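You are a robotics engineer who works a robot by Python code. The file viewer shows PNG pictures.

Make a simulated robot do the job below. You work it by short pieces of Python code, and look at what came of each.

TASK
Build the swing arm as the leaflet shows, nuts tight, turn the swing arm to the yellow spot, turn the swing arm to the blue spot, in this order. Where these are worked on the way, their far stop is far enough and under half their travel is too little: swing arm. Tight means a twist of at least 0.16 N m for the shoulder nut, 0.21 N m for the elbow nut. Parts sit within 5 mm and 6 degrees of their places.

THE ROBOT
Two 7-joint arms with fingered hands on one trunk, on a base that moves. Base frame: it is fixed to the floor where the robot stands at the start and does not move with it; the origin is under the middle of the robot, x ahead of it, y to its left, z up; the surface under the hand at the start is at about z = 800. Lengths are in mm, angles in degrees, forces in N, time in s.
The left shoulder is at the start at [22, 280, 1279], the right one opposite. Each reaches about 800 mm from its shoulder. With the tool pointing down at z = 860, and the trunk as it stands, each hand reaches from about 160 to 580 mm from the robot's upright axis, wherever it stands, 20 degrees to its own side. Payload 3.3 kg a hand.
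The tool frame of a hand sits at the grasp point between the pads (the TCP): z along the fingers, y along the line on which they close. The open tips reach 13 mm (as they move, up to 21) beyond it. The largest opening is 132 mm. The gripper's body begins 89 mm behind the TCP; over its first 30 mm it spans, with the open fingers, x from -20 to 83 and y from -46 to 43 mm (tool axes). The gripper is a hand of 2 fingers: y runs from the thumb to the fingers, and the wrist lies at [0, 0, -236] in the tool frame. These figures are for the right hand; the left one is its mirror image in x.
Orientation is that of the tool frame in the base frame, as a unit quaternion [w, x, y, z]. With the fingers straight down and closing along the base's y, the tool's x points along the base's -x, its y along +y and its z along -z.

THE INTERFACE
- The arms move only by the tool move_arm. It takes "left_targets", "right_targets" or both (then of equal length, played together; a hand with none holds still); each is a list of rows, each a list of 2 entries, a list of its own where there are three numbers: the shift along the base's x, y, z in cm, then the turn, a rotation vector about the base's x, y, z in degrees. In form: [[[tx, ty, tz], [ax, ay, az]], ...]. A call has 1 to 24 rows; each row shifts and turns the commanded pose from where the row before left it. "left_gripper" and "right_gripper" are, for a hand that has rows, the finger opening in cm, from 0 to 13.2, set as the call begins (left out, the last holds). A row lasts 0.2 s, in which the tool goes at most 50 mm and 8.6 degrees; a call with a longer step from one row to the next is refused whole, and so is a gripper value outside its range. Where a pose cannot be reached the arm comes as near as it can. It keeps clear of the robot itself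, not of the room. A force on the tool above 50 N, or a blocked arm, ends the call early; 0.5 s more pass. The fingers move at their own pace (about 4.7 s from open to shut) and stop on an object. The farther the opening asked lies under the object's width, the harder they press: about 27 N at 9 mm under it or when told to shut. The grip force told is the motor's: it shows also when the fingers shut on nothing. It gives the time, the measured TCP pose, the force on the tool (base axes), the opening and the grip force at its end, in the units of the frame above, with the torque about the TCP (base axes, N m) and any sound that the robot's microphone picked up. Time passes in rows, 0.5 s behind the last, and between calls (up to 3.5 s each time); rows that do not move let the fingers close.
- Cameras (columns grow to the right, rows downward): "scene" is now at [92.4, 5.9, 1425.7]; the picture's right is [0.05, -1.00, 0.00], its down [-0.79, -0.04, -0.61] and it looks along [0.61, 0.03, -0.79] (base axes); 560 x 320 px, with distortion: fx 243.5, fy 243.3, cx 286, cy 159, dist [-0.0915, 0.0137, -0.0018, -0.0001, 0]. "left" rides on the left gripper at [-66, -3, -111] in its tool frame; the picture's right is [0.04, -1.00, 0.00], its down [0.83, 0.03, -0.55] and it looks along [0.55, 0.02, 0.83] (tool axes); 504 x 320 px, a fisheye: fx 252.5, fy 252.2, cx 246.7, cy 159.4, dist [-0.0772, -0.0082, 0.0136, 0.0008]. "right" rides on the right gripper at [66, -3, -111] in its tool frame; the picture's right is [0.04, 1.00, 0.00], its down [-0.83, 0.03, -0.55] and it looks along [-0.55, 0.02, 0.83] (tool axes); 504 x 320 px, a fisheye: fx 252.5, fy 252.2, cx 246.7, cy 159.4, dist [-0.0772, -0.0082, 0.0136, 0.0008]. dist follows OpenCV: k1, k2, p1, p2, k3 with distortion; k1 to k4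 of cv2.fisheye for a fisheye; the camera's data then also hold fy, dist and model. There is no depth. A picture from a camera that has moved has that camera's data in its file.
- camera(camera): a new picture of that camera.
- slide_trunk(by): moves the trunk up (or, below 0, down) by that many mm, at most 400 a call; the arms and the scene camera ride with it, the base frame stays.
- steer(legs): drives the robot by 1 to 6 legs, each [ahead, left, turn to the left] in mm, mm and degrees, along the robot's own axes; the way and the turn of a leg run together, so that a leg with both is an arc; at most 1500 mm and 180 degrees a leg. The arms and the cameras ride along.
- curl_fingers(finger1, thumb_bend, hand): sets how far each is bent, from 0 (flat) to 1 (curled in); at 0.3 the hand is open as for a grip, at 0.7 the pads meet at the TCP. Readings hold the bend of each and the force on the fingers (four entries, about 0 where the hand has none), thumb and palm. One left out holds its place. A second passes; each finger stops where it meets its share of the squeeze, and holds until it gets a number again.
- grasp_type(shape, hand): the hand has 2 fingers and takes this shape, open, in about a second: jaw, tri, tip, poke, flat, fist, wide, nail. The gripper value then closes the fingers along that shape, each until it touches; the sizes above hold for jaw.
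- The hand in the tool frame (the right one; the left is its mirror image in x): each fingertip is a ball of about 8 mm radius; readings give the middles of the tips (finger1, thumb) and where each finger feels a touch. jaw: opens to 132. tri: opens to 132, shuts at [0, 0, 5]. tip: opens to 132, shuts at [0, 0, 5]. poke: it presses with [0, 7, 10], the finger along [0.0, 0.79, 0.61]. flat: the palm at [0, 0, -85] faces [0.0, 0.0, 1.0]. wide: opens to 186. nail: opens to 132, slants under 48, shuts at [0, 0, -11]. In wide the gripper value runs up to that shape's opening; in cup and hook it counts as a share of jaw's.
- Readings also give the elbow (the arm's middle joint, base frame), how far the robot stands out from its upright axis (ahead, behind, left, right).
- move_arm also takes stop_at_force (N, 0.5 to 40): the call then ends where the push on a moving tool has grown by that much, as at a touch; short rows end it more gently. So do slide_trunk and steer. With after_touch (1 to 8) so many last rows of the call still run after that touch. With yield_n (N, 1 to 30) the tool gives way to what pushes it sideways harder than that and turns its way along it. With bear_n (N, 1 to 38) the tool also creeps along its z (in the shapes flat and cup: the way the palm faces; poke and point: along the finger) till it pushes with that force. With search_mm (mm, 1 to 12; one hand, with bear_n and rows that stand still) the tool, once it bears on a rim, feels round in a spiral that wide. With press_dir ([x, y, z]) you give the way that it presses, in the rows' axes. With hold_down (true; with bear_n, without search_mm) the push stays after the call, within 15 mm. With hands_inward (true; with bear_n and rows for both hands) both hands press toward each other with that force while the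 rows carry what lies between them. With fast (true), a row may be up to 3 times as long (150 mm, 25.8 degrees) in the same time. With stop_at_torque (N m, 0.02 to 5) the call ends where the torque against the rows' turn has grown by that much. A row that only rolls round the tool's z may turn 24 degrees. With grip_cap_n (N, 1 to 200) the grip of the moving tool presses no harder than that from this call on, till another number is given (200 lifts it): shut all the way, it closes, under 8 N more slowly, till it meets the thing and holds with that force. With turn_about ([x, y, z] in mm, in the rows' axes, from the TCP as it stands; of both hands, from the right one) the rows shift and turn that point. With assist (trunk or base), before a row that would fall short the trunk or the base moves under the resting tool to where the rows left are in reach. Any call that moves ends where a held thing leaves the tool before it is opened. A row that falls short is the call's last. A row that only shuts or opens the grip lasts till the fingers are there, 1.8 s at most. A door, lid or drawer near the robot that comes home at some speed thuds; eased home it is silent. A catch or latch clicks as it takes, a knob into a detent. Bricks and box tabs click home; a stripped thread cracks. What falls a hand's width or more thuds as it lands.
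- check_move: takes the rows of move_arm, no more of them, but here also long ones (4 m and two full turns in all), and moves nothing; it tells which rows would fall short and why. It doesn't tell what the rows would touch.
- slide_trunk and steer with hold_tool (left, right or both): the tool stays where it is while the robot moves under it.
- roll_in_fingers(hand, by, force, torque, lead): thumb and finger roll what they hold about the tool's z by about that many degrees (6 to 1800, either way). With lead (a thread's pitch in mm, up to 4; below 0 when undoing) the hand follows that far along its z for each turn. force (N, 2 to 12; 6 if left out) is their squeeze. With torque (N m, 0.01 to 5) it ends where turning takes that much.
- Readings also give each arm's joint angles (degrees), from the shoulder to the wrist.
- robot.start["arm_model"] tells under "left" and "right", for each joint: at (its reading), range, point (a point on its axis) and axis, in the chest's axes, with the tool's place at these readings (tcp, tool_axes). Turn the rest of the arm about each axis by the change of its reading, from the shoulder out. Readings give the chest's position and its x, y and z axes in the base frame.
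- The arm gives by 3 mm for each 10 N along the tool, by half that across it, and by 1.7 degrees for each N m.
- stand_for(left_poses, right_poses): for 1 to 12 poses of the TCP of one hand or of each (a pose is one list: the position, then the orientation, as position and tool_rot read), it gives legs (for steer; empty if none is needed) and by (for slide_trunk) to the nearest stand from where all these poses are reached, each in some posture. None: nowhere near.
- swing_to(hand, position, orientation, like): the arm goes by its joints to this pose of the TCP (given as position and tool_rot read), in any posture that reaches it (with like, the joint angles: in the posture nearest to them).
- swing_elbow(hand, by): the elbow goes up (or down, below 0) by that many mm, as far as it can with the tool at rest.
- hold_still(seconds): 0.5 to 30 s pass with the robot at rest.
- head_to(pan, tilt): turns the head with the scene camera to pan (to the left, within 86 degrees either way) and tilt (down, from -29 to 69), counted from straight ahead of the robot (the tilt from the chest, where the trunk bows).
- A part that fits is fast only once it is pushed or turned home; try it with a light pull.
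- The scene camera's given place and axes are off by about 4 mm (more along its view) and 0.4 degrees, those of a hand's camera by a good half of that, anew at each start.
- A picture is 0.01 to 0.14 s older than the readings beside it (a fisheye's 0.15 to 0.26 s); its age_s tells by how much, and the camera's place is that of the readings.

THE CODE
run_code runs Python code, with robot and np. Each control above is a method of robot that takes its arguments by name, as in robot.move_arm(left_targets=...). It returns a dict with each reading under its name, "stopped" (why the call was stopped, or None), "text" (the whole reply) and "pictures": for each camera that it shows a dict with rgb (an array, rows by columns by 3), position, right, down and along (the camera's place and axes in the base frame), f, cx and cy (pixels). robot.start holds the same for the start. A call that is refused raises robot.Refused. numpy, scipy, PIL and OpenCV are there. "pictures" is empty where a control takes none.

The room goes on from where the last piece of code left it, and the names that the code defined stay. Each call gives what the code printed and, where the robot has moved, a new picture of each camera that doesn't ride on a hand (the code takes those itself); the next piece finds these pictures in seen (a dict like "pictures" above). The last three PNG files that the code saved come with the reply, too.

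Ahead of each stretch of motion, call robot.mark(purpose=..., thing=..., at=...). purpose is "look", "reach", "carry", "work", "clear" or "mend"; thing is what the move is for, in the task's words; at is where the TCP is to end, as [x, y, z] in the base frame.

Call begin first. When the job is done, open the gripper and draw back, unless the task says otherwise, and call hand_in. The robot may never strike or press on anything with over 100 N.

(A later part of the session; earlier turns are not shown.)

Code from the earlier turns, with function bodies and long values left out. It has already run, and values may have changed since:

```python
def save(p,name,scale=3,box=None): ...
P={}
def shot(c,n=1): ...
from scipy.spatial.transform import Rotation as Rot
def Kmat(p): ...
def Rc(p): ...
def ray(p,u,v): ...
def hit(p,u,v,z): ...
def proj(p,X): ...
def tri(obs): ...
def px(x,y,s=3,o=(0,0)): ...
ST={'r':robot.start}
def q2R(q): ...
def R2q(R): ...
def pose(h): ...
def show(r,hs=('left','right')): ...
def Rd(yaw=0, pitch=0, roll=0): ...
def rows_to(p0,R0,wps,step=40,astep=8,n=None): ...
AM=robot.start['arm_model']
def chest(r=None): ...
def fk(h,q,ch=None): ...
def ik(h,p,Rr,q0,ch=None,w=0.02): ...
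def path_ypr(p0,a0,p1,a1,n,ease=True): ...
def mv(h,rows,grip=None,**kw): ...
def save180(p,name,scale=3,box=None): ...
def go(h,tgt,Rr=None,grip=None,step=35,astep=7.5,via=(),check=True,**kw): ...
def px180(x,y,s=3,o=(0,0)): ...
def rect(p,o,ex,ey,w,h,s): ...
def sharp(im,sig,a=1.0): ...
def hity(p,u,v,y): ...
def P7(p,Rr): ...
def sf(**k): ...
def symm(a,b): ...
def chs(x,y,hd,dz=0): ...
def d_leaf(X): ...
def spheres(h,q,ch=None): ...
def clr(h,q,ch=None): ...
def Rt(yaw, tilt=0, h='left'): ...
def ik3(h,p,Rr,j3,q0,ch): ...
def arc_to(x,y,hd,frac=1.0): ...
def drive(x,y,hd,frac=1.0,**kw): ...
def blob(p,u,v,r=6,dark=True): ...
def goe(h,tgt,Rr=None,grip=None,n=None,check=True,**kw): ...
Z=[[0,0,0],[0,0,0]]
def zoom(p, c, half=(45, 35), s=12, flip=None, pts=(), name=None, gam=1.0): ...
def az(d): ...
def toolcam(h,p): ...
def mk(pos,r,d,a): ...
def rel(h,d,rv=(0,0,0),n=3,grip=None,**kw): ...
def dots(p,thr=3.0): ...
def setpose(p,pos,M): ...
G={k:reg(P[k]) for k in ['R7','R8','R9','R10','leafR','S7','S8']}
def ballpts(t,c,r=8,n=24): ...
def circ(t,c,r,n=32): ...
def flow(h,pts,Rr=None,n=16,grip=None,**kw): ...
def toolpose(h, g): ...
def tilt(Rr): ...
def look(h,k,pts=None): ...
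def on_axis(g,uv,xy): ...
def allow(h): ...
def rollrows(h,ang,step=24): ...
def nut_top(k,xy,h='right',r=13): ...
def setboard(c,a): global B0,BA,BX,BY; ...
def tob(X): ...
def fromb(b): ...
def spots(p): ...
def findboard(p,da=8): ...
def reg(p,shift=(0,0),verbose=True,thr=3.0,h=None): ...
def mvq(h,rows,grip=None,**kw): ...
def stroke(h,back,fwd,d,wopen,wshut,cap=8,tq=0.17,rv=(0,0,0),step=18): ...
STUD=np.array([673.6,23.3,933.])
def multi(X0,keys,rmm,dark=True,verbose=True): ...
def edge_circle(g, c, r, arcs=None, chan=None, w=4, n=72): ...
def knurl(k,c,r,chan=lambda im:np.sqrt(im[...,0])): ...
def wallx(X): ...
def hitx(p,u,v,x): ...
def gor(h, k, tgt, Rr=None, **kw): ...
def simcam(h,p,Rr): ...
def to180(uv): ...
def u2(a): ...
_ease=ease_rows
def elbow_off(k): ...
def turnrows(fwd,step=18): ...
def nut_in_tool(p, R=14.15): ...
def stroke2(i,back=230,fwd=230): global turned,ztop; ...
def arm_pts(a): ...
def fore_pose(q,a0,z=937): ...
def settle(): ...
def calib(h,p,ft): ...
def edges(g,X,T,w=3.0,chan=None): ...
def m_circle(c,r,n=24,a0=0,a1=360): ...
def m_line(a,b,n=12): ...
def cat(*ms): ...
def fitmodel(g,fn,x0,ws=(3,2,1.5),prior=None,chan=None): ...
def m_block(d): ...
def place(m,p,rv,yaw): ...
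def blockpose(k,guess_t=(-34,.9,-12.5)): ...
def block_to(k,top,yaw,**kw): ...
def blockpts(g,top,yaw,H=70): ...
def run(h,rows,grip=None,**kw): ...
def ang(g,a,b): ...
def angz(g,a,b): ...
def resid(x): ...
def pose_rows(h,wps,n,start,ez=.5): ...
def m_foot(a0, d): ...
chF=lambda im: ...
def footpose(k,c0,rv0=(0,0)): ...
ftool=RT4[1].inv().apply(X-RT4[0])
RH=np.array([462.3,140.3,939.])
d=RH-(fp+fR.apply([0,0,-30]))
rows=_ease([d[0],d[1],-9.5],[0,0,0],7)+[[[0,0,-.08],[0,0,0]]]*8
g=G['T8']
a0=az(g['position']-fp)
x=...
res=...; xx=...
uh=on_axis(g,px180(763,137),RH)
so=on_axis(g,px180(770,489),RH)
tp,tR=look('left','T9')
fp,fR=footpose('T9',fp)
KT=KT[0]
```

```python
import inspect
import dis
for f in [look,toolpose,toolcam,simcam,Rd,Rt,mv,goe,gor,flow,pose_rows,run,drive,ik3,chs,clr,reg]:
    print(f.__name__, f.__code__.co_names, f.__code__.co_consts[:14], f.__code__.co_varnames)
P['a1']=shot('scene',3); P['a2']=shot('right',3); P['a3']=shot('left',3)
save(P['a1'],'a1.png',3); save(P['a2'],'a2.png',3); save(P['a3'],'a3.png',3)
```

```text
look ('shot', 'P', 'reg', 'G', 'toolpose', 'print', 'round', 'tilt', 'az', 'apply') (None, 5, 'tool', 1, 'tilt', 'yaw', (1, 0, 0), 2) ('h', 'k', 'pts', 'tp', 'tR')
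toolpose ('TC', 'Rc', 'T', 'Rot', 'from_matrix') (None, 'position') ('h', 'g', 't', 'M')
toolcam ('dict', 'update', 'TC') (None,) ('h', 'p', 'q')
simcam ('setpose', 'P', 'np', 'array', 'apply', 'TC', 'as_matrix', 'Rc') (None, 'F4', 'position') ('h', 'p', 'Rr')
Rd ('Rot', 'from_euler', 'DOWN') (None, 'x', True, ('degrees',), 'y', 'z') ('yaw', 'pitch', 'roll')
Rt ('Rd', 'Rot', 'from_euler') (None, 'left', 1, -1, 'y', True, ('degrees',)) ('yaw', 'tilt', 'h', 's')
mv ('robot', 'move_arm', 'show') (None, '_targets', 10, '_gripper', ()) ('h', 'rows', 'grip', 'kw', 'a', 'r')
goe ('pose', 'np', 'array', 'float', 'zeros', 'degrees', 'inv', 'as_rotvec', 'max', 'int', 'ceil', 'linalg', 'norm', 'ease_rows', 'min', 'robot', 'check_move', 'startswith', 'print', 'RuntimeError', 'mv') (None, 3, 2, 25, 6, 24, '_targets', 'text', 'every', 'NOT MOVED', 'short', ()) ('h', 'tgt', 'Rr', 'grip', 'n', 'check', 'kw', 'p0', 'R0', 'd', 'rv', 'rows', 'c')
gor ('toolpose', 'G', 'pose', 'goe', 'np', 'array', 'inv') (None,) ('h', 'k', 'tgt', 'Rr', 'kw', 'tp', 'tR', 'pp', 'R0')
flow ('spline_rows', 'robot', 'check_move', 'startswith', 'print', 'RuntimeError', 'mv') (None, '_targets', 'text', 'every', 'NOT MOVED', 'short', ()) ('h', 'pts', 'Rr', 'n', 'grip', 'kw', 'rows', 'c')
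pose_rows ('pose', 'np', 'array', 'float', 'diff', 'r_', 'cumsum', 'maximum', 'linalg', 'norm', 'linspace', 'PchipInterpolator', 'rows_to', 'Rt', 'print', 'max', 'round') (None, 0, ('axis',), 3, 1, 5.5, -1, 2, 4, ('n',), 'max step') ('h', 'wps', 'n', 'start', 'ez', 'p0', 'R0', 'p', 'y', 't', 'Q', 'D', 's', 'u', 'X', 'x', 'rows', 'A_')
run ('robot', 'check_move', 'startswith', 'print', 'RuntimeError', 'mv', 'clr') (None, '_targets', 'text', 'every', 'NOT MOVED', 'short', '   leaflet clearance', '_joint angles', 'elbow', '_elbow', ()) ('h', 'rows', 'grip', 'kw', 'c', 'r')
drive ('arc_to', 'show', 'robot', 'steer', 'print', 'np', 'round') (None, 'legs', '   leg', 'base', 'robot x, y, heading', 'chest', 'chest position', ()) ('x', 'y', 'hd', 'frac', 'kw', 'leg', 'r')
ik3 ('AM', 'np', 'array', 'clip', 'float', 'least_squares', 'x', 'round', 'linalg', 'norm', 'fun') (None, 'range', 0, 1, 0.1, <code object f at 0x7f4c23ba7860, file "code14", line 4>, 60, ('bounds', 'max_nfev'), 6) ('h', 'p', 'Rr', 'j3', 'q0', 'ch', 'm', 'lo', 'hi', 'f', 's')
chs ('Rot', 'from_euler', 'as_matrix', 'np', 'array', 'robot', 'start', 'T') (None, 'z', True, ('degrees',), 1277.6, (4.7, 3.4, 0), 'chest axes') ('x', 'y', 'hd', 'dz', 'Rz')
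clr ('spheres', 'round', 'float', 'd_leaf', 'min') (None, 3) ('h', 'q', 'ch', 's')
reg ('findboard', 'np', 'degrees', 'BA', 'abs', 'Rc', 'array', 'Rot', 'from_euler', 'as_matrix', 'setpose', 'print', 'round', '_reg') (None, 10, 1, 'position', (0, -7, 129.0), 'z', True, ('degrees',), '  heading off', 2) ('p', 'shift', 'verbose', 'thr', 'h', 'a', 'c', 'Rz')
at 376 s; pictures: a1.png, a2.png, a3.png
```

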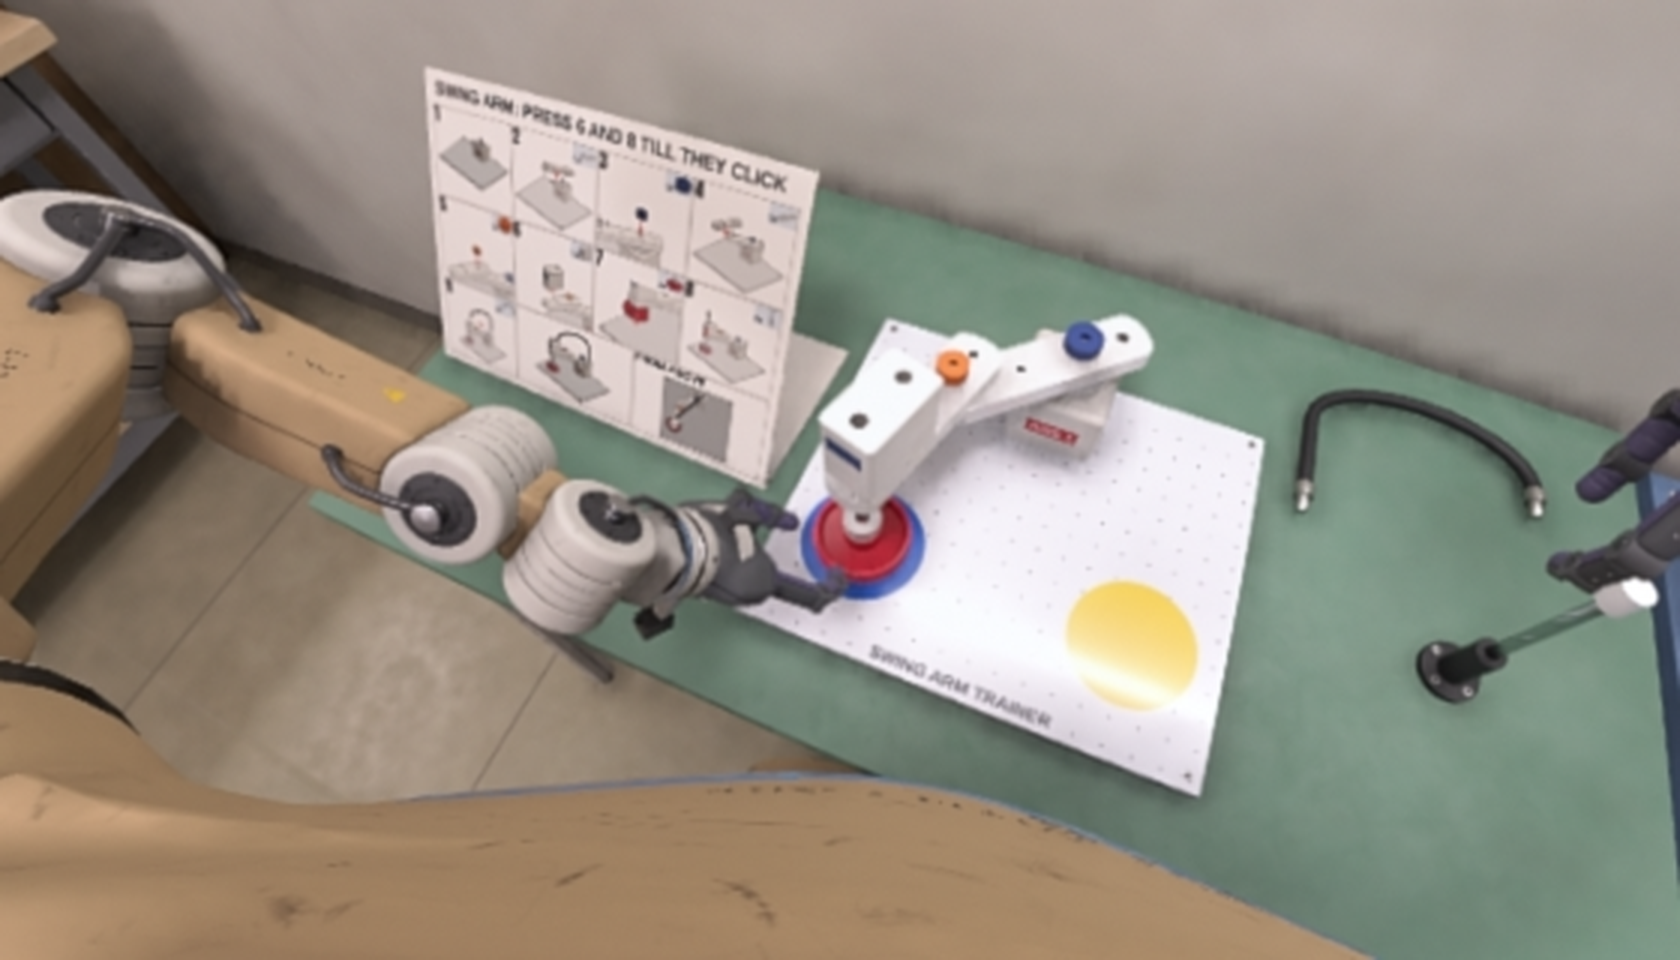

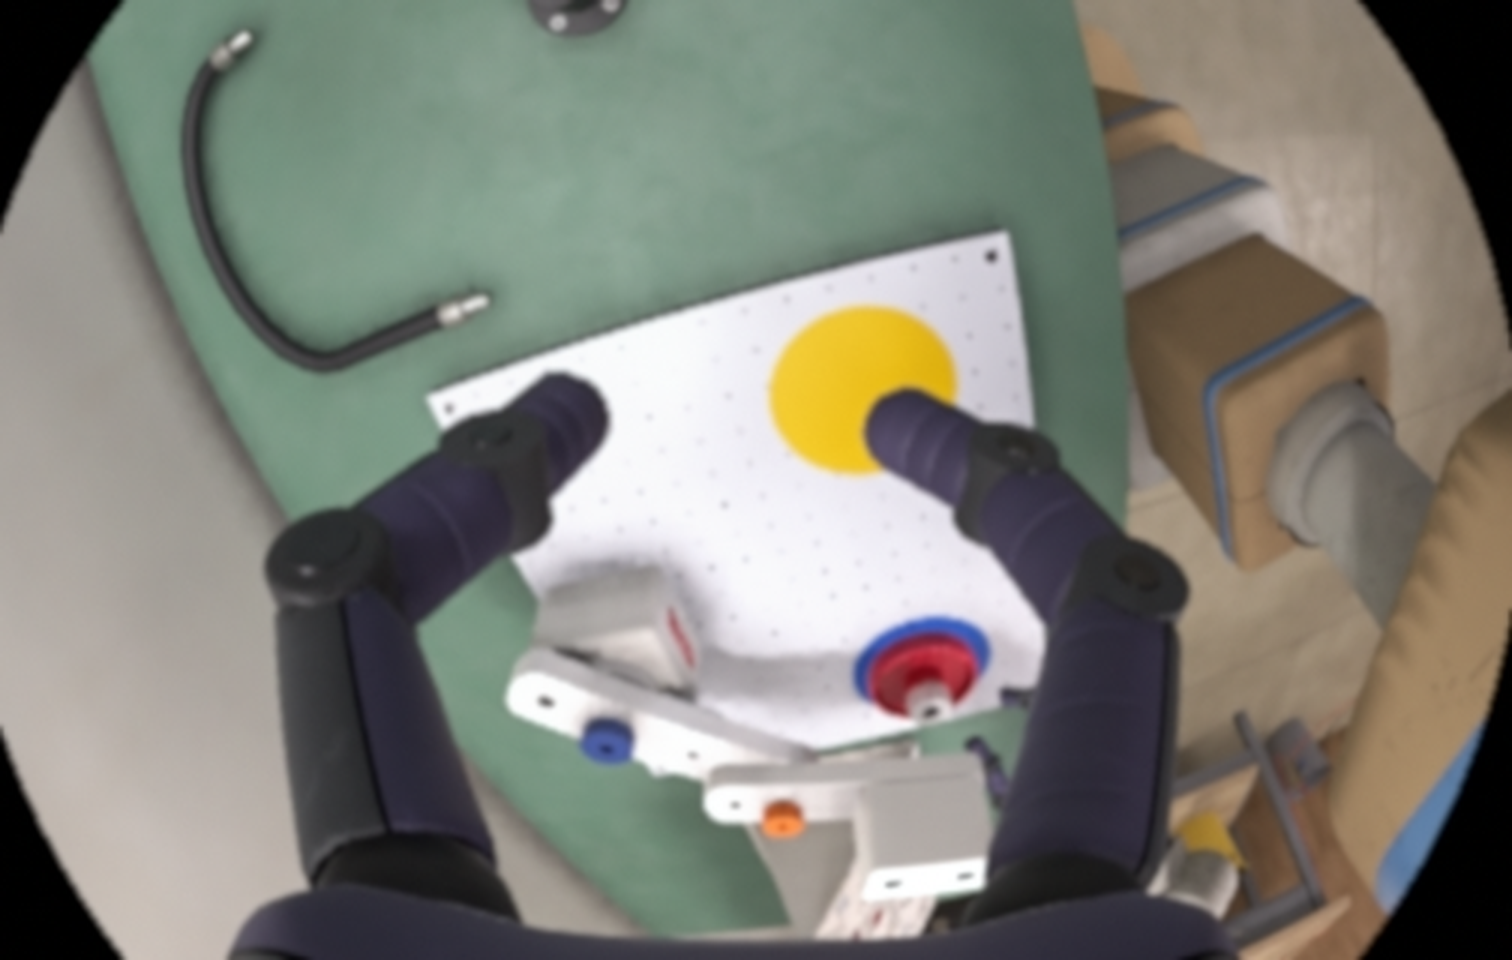

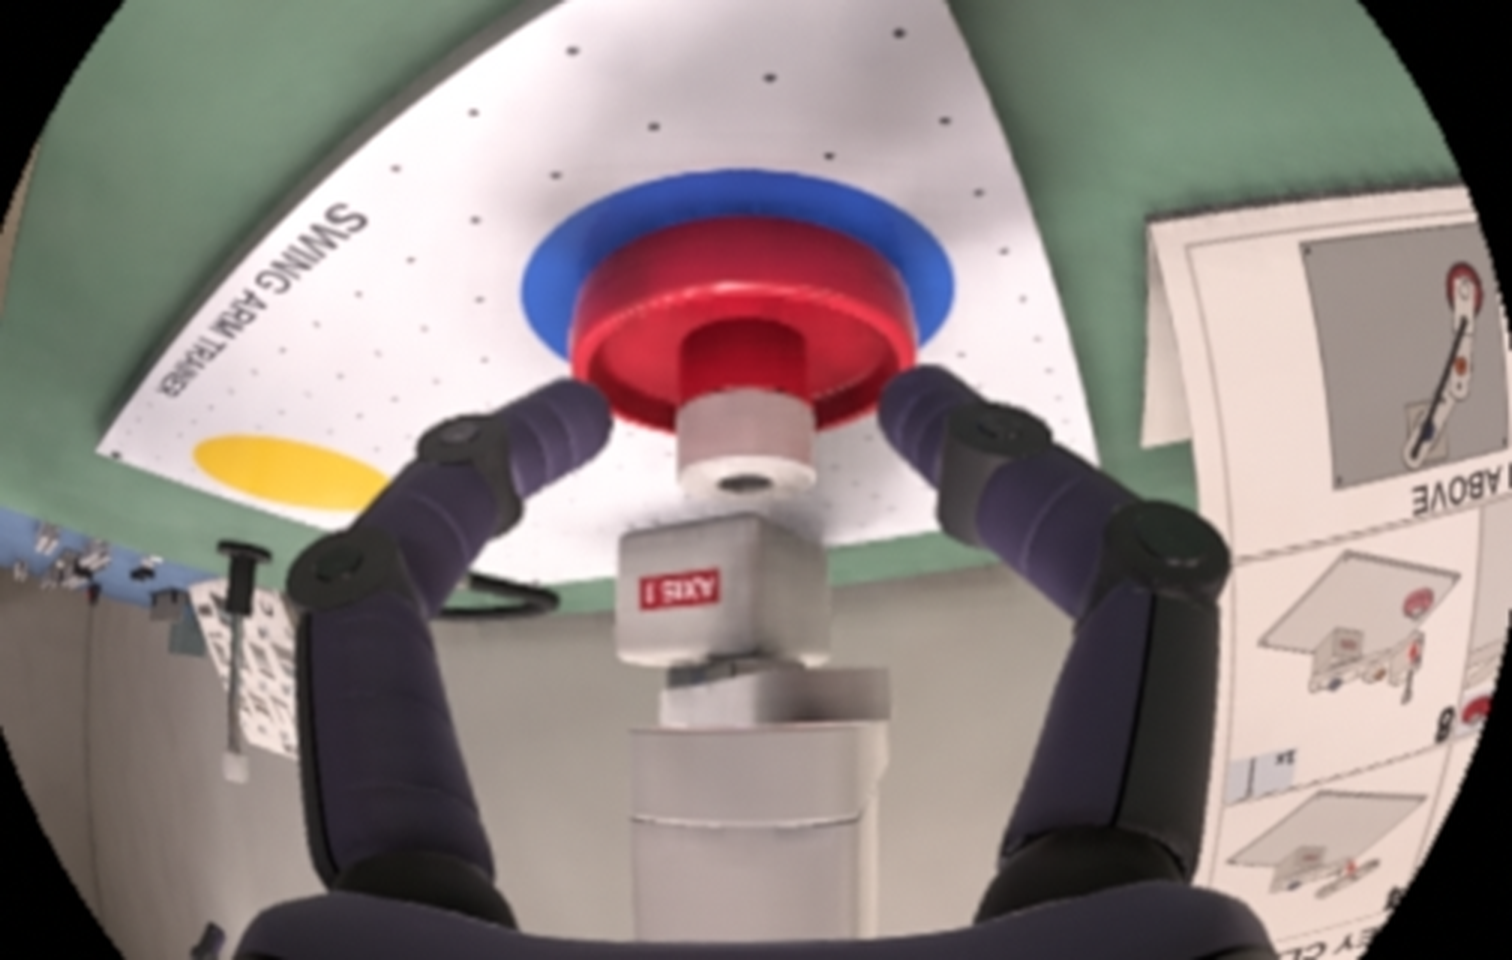

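```python
print(AM['right'] if 'AM' in globals() else None)
q0=np.array(ST['r']['right_joint angles'])
print(ik3('right',np.array([575.3,-390.8,997]),Rd(74),-116,q0,chs(126.7,-28.3,16.7,12)))
print(fk('right',q0))
print(chs(126.7,-28.3,16.7,12))
```

```text
{'at': [142.98, -8.49, -94.54, 82.84, -83.72, 52.88, 92.23], 'range': [[-66.0, 170.0], [-23.0, 147.0], [-147.0, 147.0], [2.0, 144.0], [-84.0, 84.0], [-115.0, 115.0], [-172.0, 172.0]], 'point': [[16.4, -215.8, 0.6], [16.4, -281.9, 0.6], [68.2, -269.1, 69.7], [188.4, -211.3, 226.4], [214.9, -13.3, 236.6], [271.9, -11.0, 194.6], [272.7, -10.9, 139.6]], 'axis': [[0.0, -1.0, -0.0013], [0.8002, 0.0008, -0.5998], [0.5932, 0.1466, 0.7916], [-0.8047, 0.0776, 0.5886], [0.5917, 0.0226, 0.8059], [-0.039, 0.9992, 0.0006], [0.0142, 0.0012, -0.9999]], 'slides': [False, False, False, False, False, False, False], 'tcp': [275.2, -10.7, -41.7], 'tool_axes': [[-0.9999, -0.0001, -0.0142], [-0.0002, 1.0, 0.0012], [0.0142, 0.0012, -0.9999]]}
(array([ 112.,   71., -116.,  103.,  -83.,    6.,  -26.]), 0.0)
(array([ 516.529, -272.157, 1105.963]), array([[-0.271, -0.963,  0.002],
       [-0.963,  0.271,  0.001],
       [-0.001, -0.002, -1.   ]]), array([[ 210.344, -229.397, 1290.293],
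       [ 229.169, -292.757, 1290.253],
       [ 284.836, -349.97 , 1325.589],
       [ 433.087, -462.574, 1413.23 ],
       [ 485.488, -269.67 , 1406.174],
       [ 515.954, -272.293, 1342.275],
       [ 516.106, -272.22 , 1287.272]]), array([[ 0.285, -0.959, -0.002],
       [ 0.663,  0.198, -0.722],
       [ 0.638, -0.655,  0.405],
       [-0.419,  0.147,  0.896],
       [ 0.898, -0.081,  0.432],
       [ 0.089,  0.996,  0.001],
       [ 0.002,  0.001, -1.   ]]))
(array([ 130.225,  -23.693, 1289.6  ]), array([[ 0.958, -0.287,  0.011],
       [ 0.287,  0.958,  0.005],
       [-0.012, -0.001,  1.   ]]))
at 376 s; pictures: none, as the robot has not moved
```

```python
def margin(h,q):
    R_=np.array(AM[h]['range']); return np.min(np.minimum(q-R_[:,0],R_[:,1]-q))
def best_ik(h,p,Rr,ch,q0,j3s=None):
    out=[]
    sg=-1
    for j3 in (j3s if j3s is not None else [-130,-115,-100,-85,-70,-55]):
        q,e=ik3(h,np.array(p,float),Rr,j3,q0,ch)
        out.append((e>1.0, -margin(h,q) if e<=1 else e, q, e))
    out.sort(key=lambda t:(t[0],t[1]))
    return out[0][2],out[0][3]
import time
t=time.time()
for base in [(126.7,-28.3,16.7,12),(126.7,-28.3,16.7,60),(130,-10,30,12),(130,0,35,60)]:
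    ch=chs(*base); print(base)
    for yaw,lean in [(74,0),(60,15),(60,30)]:
        s=''
        for p in [(575.3,-390.8,997),(575.3,-390.8,1080),(462.3,140.3,1215),(462.3,140.3,1030)]:
            y_=yaw
            q,e=best_ik('right',p,Rt(y_,lean,'right'),ch,q0)
            s+=f' | {q.astype(int)} e{e:.0f}'
        print('  ',yaw,lean,s)
print(time.time()-t)
```

```text
(126.7, -28.3, 16.7, 12)
   74 0  | [ 122   69 -130  104  -78    8  -25] e0 | [ 143   63 -140  104  -84   20  -25] e0 | [ 147  -23 -133   66  -25   69   59] e15 | [ 108  -23 -107   60  -74   24   28] e10
   60 15  | [ 128   85 -130  107  -73    8  -21] e0 | [ 156   80 -143  107  -84   17  -18] e0 | [ 145  -14 -115   79  -46   46   65] e0 | [ 105  -13 -100   83  -69    4   54] e0
   60 30  | [ 40 100 -55 109 -46  17 -27] e0 | [ 66  98 -55 109 -72  22 -25] e0 | [ 137   -2 -100   99  -55   17   69] e0 | [ 102   -4 -100  103  -64  -18   63] e0
(126.7, -28.3, 16.7, 60)
   74 0  | [ 113   68 -130  102  -70    4  -26] e0 | [ 129   68 -130  104  -83   12  -25] e0 | [ 139  -23 -125   68  -43   59   48] e13 | [  97  -23 -103   57  -77   13   23] e11
   60 15  | [ 103   85 -115  105  -64    4  -23] e0 | [ 136   84 -130  108  -80   11  -20] e0 | [ 129  -13 -100   79  -68   28   55] e0 | [  96  -13 -100   80  -70   -5   51] e0
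   60 30  | [ 64  95 -85 105 -43  13 -32] e0 | [ 50 101 -55 110 -56  19 -26] e0 | [ 130   -2 -100  103  -56    8   70] e0 | [  91   -4 -100  100  -64  -27   57] e0
(130, -10, 30, 12)
   74 0  | [ 134   81 -147   99  -84    7  -30] e54 | [ 137   70 -147   98  -84   15  -24] e107 | [ 150  -11 -130   82  -41   64   57] e0 | [ 115   -6 -115   89  -63   25   52] e0
   60 15  | [ 46 119 -70 117 -49  14 -23] e0 | [ 140   79 -147   81  -84   24  -33] e116 | [ 149    3 -115  101  -49   38   76] e0 | [ 118    0 -115  109  -55    4   79] e0
   60 30  | [ 43 125 -87 114 -20  25 -28] e0 | [ 115   85 -147   41  -84   74  -89] e115 | [ 141   12 -100  118  -60   14   84] e0 | [ 116    3 -115  124  -56  -21   88] e0
(130, 0, 35, 60)
   74 0  | [ 37 113 -70 116 -55   4 -31] e0 | [ 127   79 -147   81  -84   16  -42] e111 | [ 138    1 -115   94  -63   46   54] e0 | [ 108    1 -115   97  -64   14   56] e0
   60 15  | [ 30 122 -85 115 -20  14 -24] e0 | [ 43 132 -74 119 -42  23 -24] e0 | [ 144    9 -115  114  -51   27   84] e0 | [ 109    6 -115  115  -60   -8   82] e0
   60 30  | [  78  129 -108  107  -39   22  -44] e0 | [-19 131 -97 112  58  27  -8] e0 | [ 136   16 -100  130  -64    4   93] e0 | [ 104    8 -115  128  -65  -33   92] e0
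10.818247079849243
at 376 s; pictures: none, as the robot has not moved
```

```python
def chk(h,wps):
    p0,R0=pose(h); rows=[]
    for p,Rr in wps:
        rows.append([list((np.array(p,float)-p0)/10), list(np.degrees((Rr*R0.inv()).as_rotvec()))]); p0,R0=np.array(p,float),Rr
    c=robot.check_move(**{h+'_targets':rows}); return c['text']
for y1,y2,l in [(55,60,16),(40,60,16),(55,60,12),(55,60,20)]:
    A,B=Rt(y1,l,'right'),Rt(y2,l,'right')
    print(y1,y2,l,chk('right',[((568,-400,1045),A),((575,-391,997),A),((575,-391,1090),A),((540,-250,1200),A),((480,0,1225),B),((462,140,1220),B),((462,140,1120),B),((462,140,1025),B)]))
print(Rt(55,16,'right').as_matrix())
G['a1']=reg(P['a1'])
g=G['a1']; print(proj(g,KT)); f=zoom(g,proj(g,KT-[0,0,90]),(50,35),14,name='a1z.png',pts=[KT])
```

```text
55 60 16 right hand would fall short: row 3 (row 3: joint 3, 5 at its end (1 is at the shoulder); short by 16.0 mm and 0.0 degrees; another posture of the arm reaches the last pose; with assist the robot looks for a place from which the rows are in reach)
right fingertips at the last pose, as now bent (base frame): [[436.0, 156.0, 1021.0], [489.0, 125.0, 1021.0]]
40 60 16 right hand would fall short: row 1, 3, 7 (row 1: joint 3, 5 at its end (1 is at the shoulder); short by 12.0 mm and 3.0 degrees; another posture of the arm reaches the last pose; with assist the robot looks for a place from which the rows are in reach)
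right fingertips at the last pose, as now bent (base frame): [[436.0, 156.0, 1021.0], [489.0, 125.0, 1021.0]]
55 60 12 right hand would fall short: row 6, 7, 8 (row 6: the arm would meet the robot's body; short by 10.0 mm and 0.0 degrees; another posture of the arm reaches the last pose; with assist the robot looks for a place from which the rows are in reach)
right fingertips at the last pose, as now bent (base frame): [[436.0, 155.0, 1020.0], [488.0, 125.0, 1021.0]]
55 60 20 right hand would fall short: row 1, 3, 5, 6, 7, 8 (row 1: joint 3, 5 at its end (1 is at the shoulder); short by 24.0 mm and 4.0 degrees; another posture of the arm reaches the last pose; with assist the robot looks for a place from which the rows are in reach)
right fingertips at the last pose, as now bent (base frame): [[436.0, 156.0, 1021.0], [489.0, 125.0, 1021.0]]
[[-0.551 -0.819  0.158]
 [-0.787  0.574  0.226]
 [-0.276  0.    -0.961]]
reg n 77 res 0.1 dpos [1.2 0.8 3.7] drot [0.56 0.19 0.03]
[[544.98  196.289]]
Traceback (most recent call last):
  File "code119", line 11, in <module>
    g=G['a1']; print(proj(g,KT)); f=zoom(g,proj(g,KT-[0,0,90]),(50,35),14,name='a1z.png',pts=[KT])
                                    ~~~~^^^^^^^^^^^^^^^^^^^^^^^^^^^^^^^^^^^^^^^^^^^^^^^^^^^^^^^^^^
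  File "code26", line 6, in zoom
    u0,v0=int(round(c[0]))-half[0],int(round(c[1]))-half[1]; W,H=2*half[0]+1,2*half[1]+1
              ~~~~~^^^^^^
TypeError: type numpy.ndarray doesn't define __round__ method
at 376 s; pictures: scene
```

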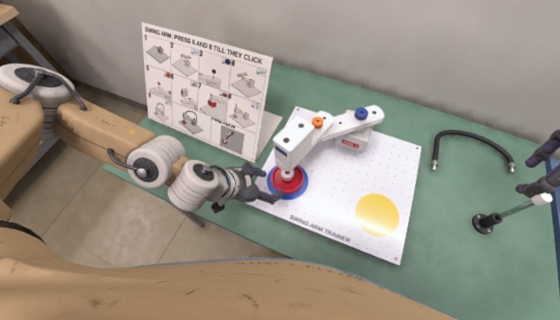

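```python
for y1,y2,l in [(65,60,16),(75,60,16),(85,60,16),(75,70,16),(75,75,18),(85,75,18),(90,80,20),(75,50,16)]:
    A,B=Rt(y1,l,'right'),Rt(y2,l,'right')
    print(y1,y2,l,chk('right',[((570,-403,1045),A),((575,-391,997),A),((575,-391,1090),A),((540,-250,1200),A),((480,0,1225),B),((462,140,1220),B),((462,140,1120),B),((462,140,1025),B)]).split('\n')[0])
g=G['a1']; f=zoom(g,proj(g,KT-[0,0,90])[0],(50,35),14,name='a1z.png',pts=[KT])
```

```text
65 60 16 right hand would fall short: row 3 (row 3: joint 3, 5 at its end (1 is at the shoulder); short by 8.0 mm and 0.0 degrees; another posture of the arm reaches the last pose; with assist the robot looks for a place from which the rows are in reach)
75 60 16 every row is in reach
85 60 16 every row is in reach
75 70 16 every row is in reach
75 75 18 every row is in reach
85 75 18 every row is in reach
90 80 20 every row is in reach
75 50 16 right hand would fall short: row 7, 8 (row 7: the arm would meet the robot's body; short by 77.0 mm and 0.0 degrees; another posture of the arm reaches the last pose; with assist the robot looks for a place from which the rows are in reach)
Traceback (most recent call last):
  File "code120", line 4, in <module>
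    g=G['a1']; f=zoom(g,proj(g,KT-[0,0,90])[0],(50,35),14,name='a1z.png',pts=[KT])
                 ~~~~^^^^^^^^^^^^^^^^^^^^^^^^^^^^^^^^^^^^^^^^^^^^^^^^^^^^^^^^^^^^^
  File "code26", line 14, in zoom
    for u,v in pts:
        ^^^
ValueError: too many values to unpack (expected 2)
at 376 s; pictures: scene
```

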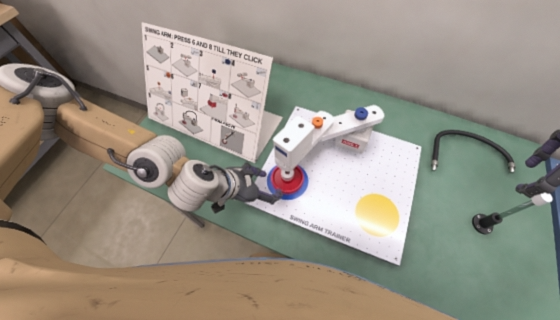

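```python
RA=Rt(80,17,'right'); zt=RA.apply([0,0,1])
B=np.array([575.3,-390.8,992.]); TG=B-5*zt; pre=TG-42*zt
robot.mark(purpose='reach',thing='rod',at=[float(v) for v in TG])
r=flow('right',[(555,-365,1075),pre],RA,n=10)
settle()
tp,tR=look('right','Q1')
save(G['Q1'],'Q1.png',3)
print(proj(G['Q1'],KT)*3, pre)
```

```text
t 379.0 stopped: None {"right joints allow a turn about the tool's z of": [220.0, -120.0]}
   right [571.5, -403.7, 1038.8] [0.112, -0.637, 0.757, 0.093] F [0.6, -0.7, -0.2] T [0.01, 0.0, 0.02] w 45.3 g 0.1 q [141.4, 83.5, -135.5, 100.7, -82.4, 18.2, -46.2]
reg n 32 res 0.14 dpos [ 1.3 -0.5 -1. ] drot [0.24 0.24 0.41]
Q1 tool [ 572.6 -404.4 1036.8] tilt [ 2.64 16.57] yaw 80.45
[[734.254 370.797]] [ 572.914 -404.333 1036.946]
at 380 s; pictures: scene, Q1.png
```

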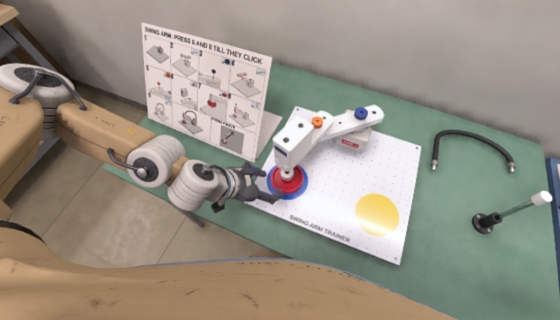

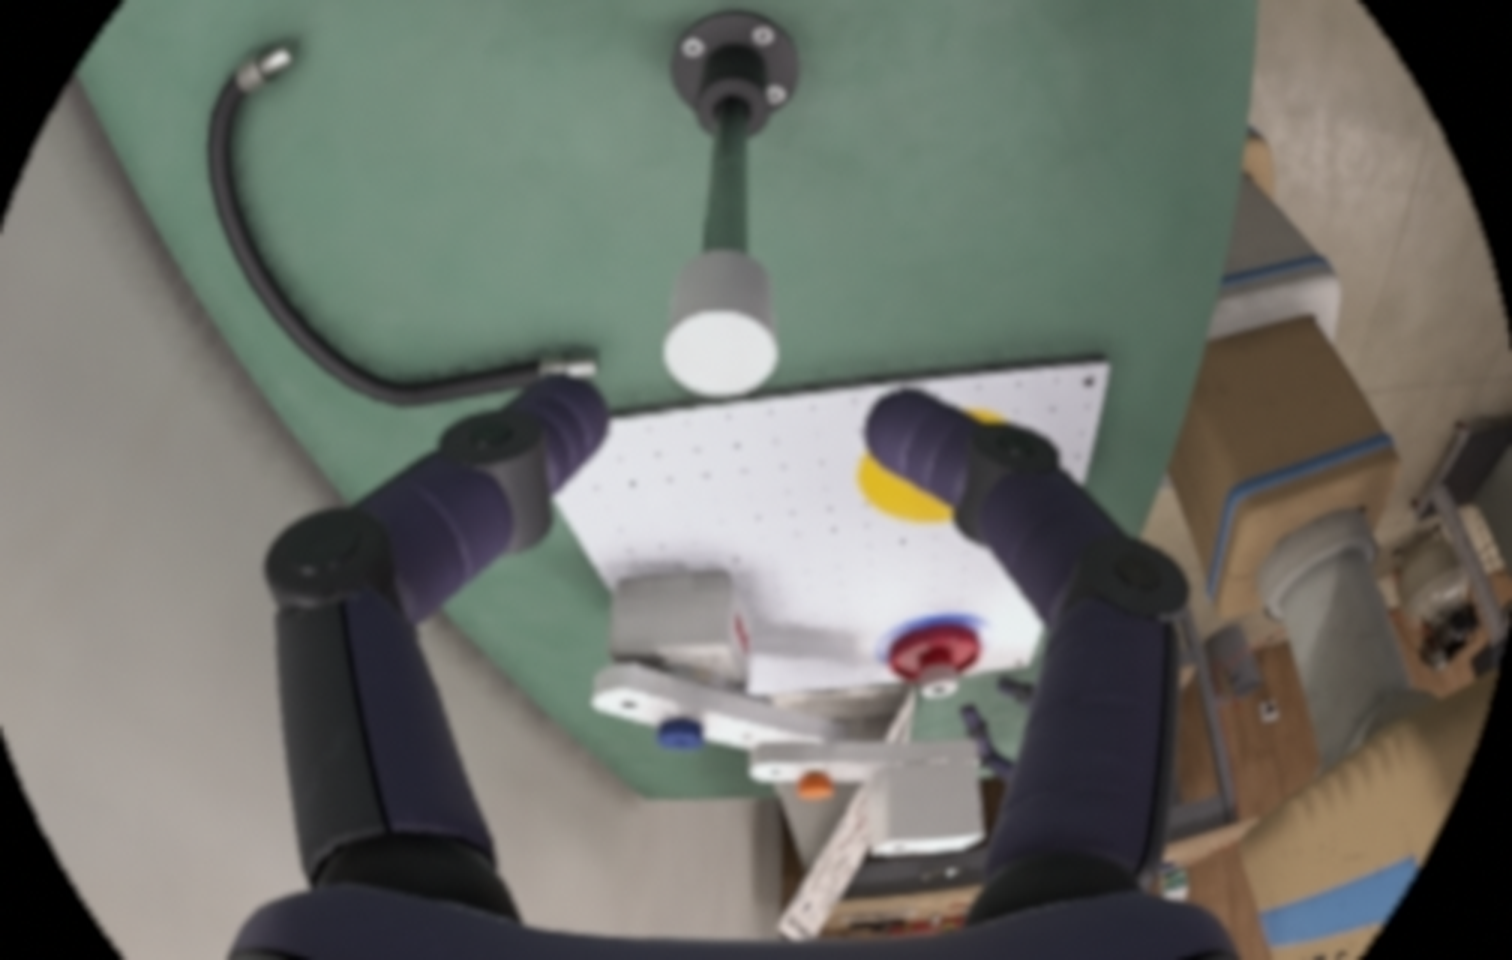

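```python
P['a4']=shot('scene',5); G['a4']=reg(P['a4'])
g=G['a4']; fa=zoom(g,(535,200),(22,16),28,name='a4z.png',pts=proj(g,KT))
g=G['Q1']; fq=zoom(g,(241,70),(60,70),8,name='Q1z.png',flip=False)
print(blob(G['Q1'],*px(721,352),10) if False else px(721,352))
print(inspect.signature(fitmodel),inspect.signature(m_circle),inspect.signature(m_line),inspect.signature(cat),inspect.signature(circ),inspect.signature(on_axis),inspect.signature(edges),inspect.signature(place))
print(m_circle(np.array([0,0,0.]),10))
```

```text
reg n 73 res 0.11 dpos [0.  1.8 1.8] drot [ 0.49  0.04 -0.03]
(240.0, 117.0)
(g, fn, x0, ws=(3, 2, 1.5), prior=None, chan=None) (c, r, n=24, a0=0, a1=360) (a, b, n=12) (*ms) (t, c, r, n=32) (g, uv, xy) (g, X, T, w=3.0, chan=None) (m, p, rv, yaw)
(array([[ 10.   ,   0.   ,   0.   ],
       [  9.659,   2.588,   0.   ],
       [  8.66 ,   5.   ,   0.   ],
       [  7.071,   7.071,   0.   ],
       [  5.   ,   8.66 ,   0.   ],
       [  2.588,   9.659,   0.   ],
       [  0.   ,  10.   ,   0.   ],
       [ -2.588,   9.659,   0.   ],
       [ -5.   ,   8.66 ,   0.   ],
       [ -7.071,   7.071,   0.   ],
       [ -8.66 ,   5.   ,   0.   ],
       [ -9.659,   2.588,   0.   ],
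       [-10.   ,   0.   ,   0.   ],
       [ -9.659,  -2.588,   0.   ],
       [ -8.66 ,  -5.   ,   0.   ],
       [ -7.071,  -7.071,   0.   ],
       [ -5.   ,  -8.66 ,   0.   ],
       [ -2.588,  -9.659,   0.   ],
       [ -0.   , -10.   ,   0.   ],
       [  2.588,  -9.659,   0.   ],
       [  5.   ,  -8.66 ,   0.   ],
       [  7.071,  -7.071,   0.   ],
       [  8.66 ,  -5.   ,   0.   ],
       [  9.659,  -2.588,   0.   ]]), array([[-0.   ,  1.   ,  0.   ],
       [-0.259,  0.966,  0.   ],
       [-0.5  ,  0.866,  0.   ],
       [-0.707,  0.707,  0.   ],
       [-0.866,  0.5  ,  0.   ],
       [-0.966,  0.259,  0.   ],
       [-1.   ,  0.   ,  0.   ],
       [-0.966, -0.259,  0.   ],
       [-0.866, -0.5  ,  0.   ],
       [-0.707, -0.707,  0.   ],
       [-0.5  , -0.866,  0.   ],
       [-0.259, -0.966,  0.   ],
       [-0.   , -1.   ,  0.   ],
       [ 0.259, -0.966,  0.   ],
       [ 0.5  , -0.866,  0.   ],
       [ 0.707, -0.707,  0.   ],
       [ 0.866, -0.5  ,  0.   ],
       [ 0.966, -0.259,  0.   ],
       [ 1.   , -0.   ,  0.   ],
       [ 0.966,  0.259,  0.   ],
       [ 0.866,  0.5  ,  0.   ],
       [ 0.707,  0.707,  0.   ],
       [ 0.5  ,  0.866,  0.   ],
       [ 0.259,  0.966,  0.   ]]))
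at 380 s; pictures: a4z.png, Q1z.png
```

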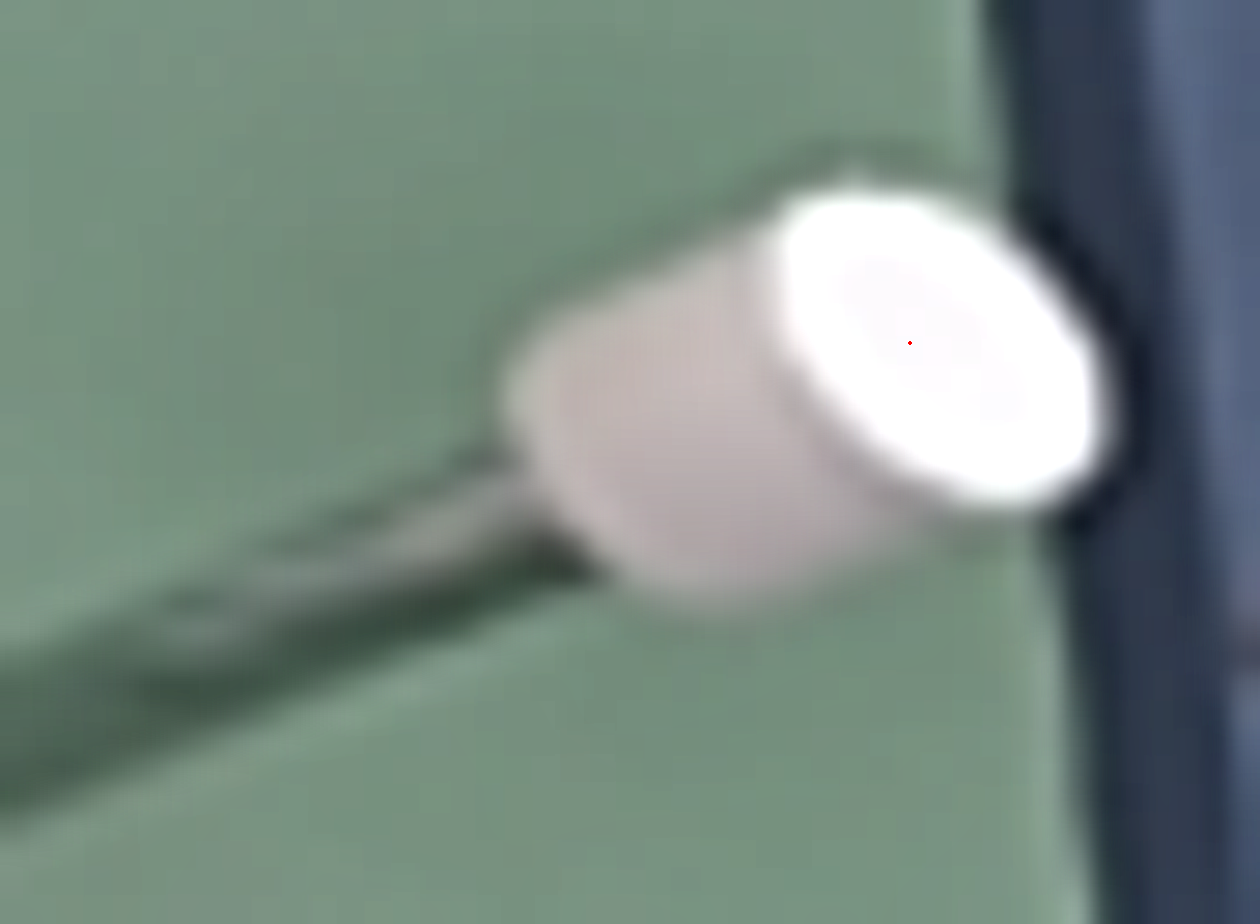

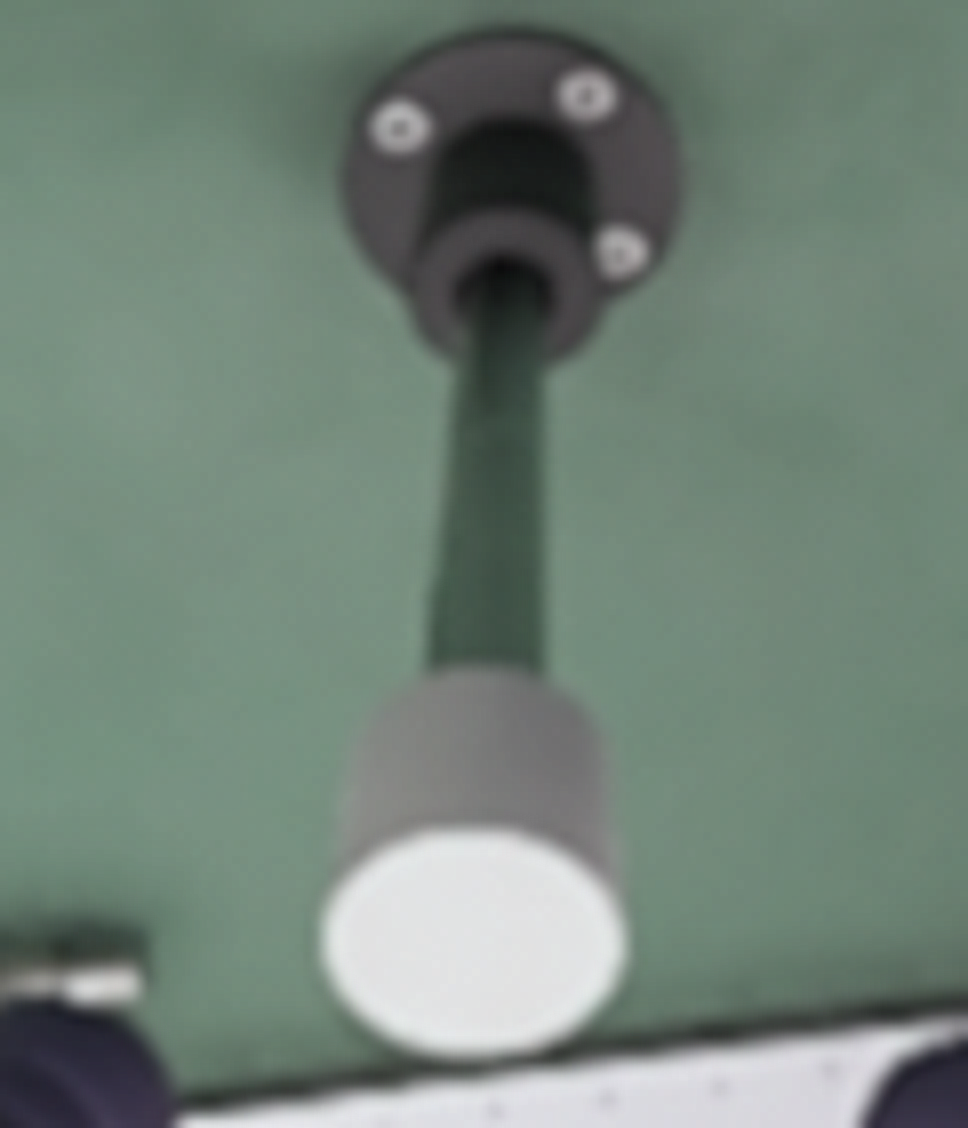

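```python
k1=fa(945,347); k2=fq(473,942)
print(tri([(G['a4'],*k1),(G['Q1'],*k2)]))
g=G['Q1']
for z in [1000,1002,1004,1006]:
    c=hit(g,*k2,z); print(z,c.round(1),'dia',np.linalg.norm(hit(g,*fq(322,942),z)-hit(g,*fq(625,942),z)).round(2))
print('holder top',hit(g,*fq(507,292),865),'flange',hit(g,*fq(512,180),806), 'holder bore', np.linalg.norm(hit(g,*fq(457,292),865)-hit(g,*fq(555,292),865)))
print('rod dia',np.linalg.norm(hit(g,*fq(428,660),960)-hit(g,*fq(546,660),960)), on_axis(g,fq(487,660),(577,-393)))
print('knob bottom edge',on_axis(g,fq(485,664),(577-1.9,-393-10.8)))
```

```text
(array([ 578. , -394.2, 1001.9]), [array([-0. , -0.1]), array([ 0.2, -0.1])])
1000 [ 578.4 -392.5 1000. ] dia 24.74
1002 [ 578.1 -394.2 1002. ] dia 24.34
1004 [ 577.7 -395.9 1004. ] dia 23.95
1006 [ 577.4 -397.6 1006. ] dia 23.55
holder top [ 577.676 -395.867  865.   ] flange [ 578.313 -393.672  806.   ] holder bore 13.282076410432797
rod dia 11.349453956011173 [ 578.201 -393.22   958.232]
knob bottom edge [ 576.374 -404.036  975.888]
at 380 s; pictures: none, as the robot has not moved
```

```python
KT=np.array([578.0,-394.4,1002.])
B=KT-[0,0,12.]; TG=B-5*zt
robot.mark(purpose='reach',thing='rod',at=[float(v) for v in TG])
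r=gor('right','Q1',TG+RA.apply([0,0.7,0]),RA,grip=36,n=6)
settle()
tp,tR=look('right','Q2'); g=G['Q2']
ft=np.array(ST['r']['right_fingertips']); print('tips',[ (tp+tR.apply(t)).round(1) for t in ft], 'mid',(tp+tR.apply(ft.mean(0))).round(1))
fq=zoom(g,(246,135),(60,45),10,name='Q2z.png',flip=False,pts=proj(g,m_circle(KT,12)[0]))
```

```text
t 381.1 stopped: None {"right joints allow a turn about the tool's z of": [210.0, -120.0]}
   right [577.1, -395.9, 994.5] [0.116, -0.632, 0.761, 0.093] F [-0.4, -0.7, 0.2] T [0.0, 0.01, -0.02] w 37.2 g 0.0 q [127.1, 83.2, -130.8, 100.7, -72.6, 15.2, -44.9]
reg n 18 res 0.13 dpos [-3.2 -0.4 -0.7] drot [ 0.12 -0.28  0.02]
Q2 tool [ 575.1 -395.7  994.5] tilt [ 3.52 16.7 ] yaw 79.87
tips [array([ 549.5, -389.8,  990. ]), array([ 601.6, -399.5,  991. ])] mid [ 575.5 -394.7  990.5]
at 382 s; pictures: scene, Q2z.png
```

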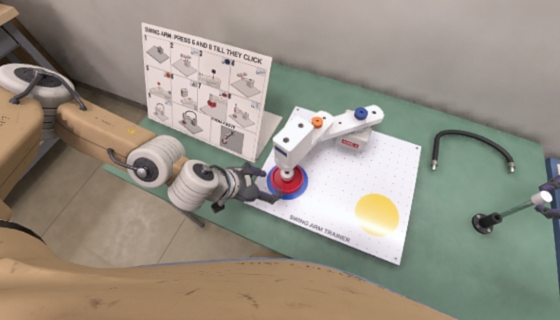

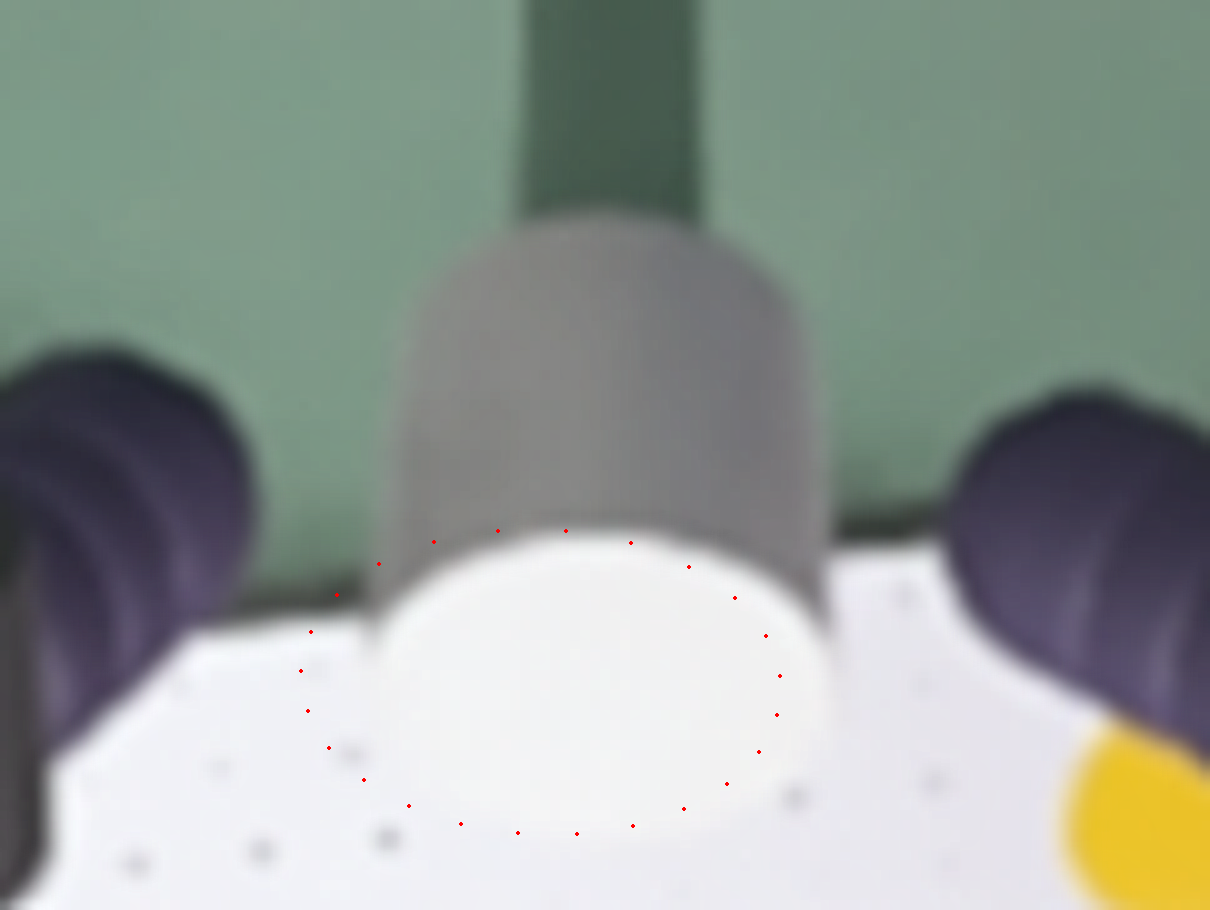

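```python
k3=fq(601,688)
p1=np.array([571.5,-403.7,1038.8]); 
def rawcam(h,p):
    # camera pose from the readings with the calibrated mount
    t=toolcam(h,p); return t
t1=toolcam('right',P['Q1']); t2=toolcam('right',P['Q2'])
print(t2['position'])
R1=Rot.from_quat([-0.637,0.757,0.093,0.112]); pp,R2=pose('right')
c1=simcam('right',p1,R1); c2=simcam('right',pp,R2)
X,res=tri([(c1,*k2),(c2,*k3)]); print(X,res)
print('tips mid raw',pp+R2.apply(ft.mean(0)))
for z in [1001,1002,1003,1004]:
    c=hit(c2,*k3,z); print(z,c.round(1),'dia',np.linalg.norm(hit(c2,*fq(370,680),z)-hit(c2,*fq(832,690),z)).round(2))
P['a5']=shot('scene',5); G['a5']=reg(P['a5'])
fa=zoom(G['a5'],(535,200),(24,22),22,name='a5z.png')
```

```text
[  65.5   -1.8 -111.8]
[ 578.6 -386.   994.9] [array([ 0.1, -0. ]), array([-0.2,  0. ])]
tips mid raw [ 577.608 -394.874  990.692]
1001 [ 577.3 -393.2 1001. ] dia 23.37
1002 [ 577.1 -394.4 1002. ] dia 23.08
1003 [ 576.9 -395.6 1003. ] dia 22.79
1004 [ 576.7 -396.8 1004. ] dia 22.51
reg n 72 res 0.09 dpos [-0.6  1.4  1.6] drot [ 0.53 -0.01 -0.01]
at 382 s; pictures: a5z.png
```

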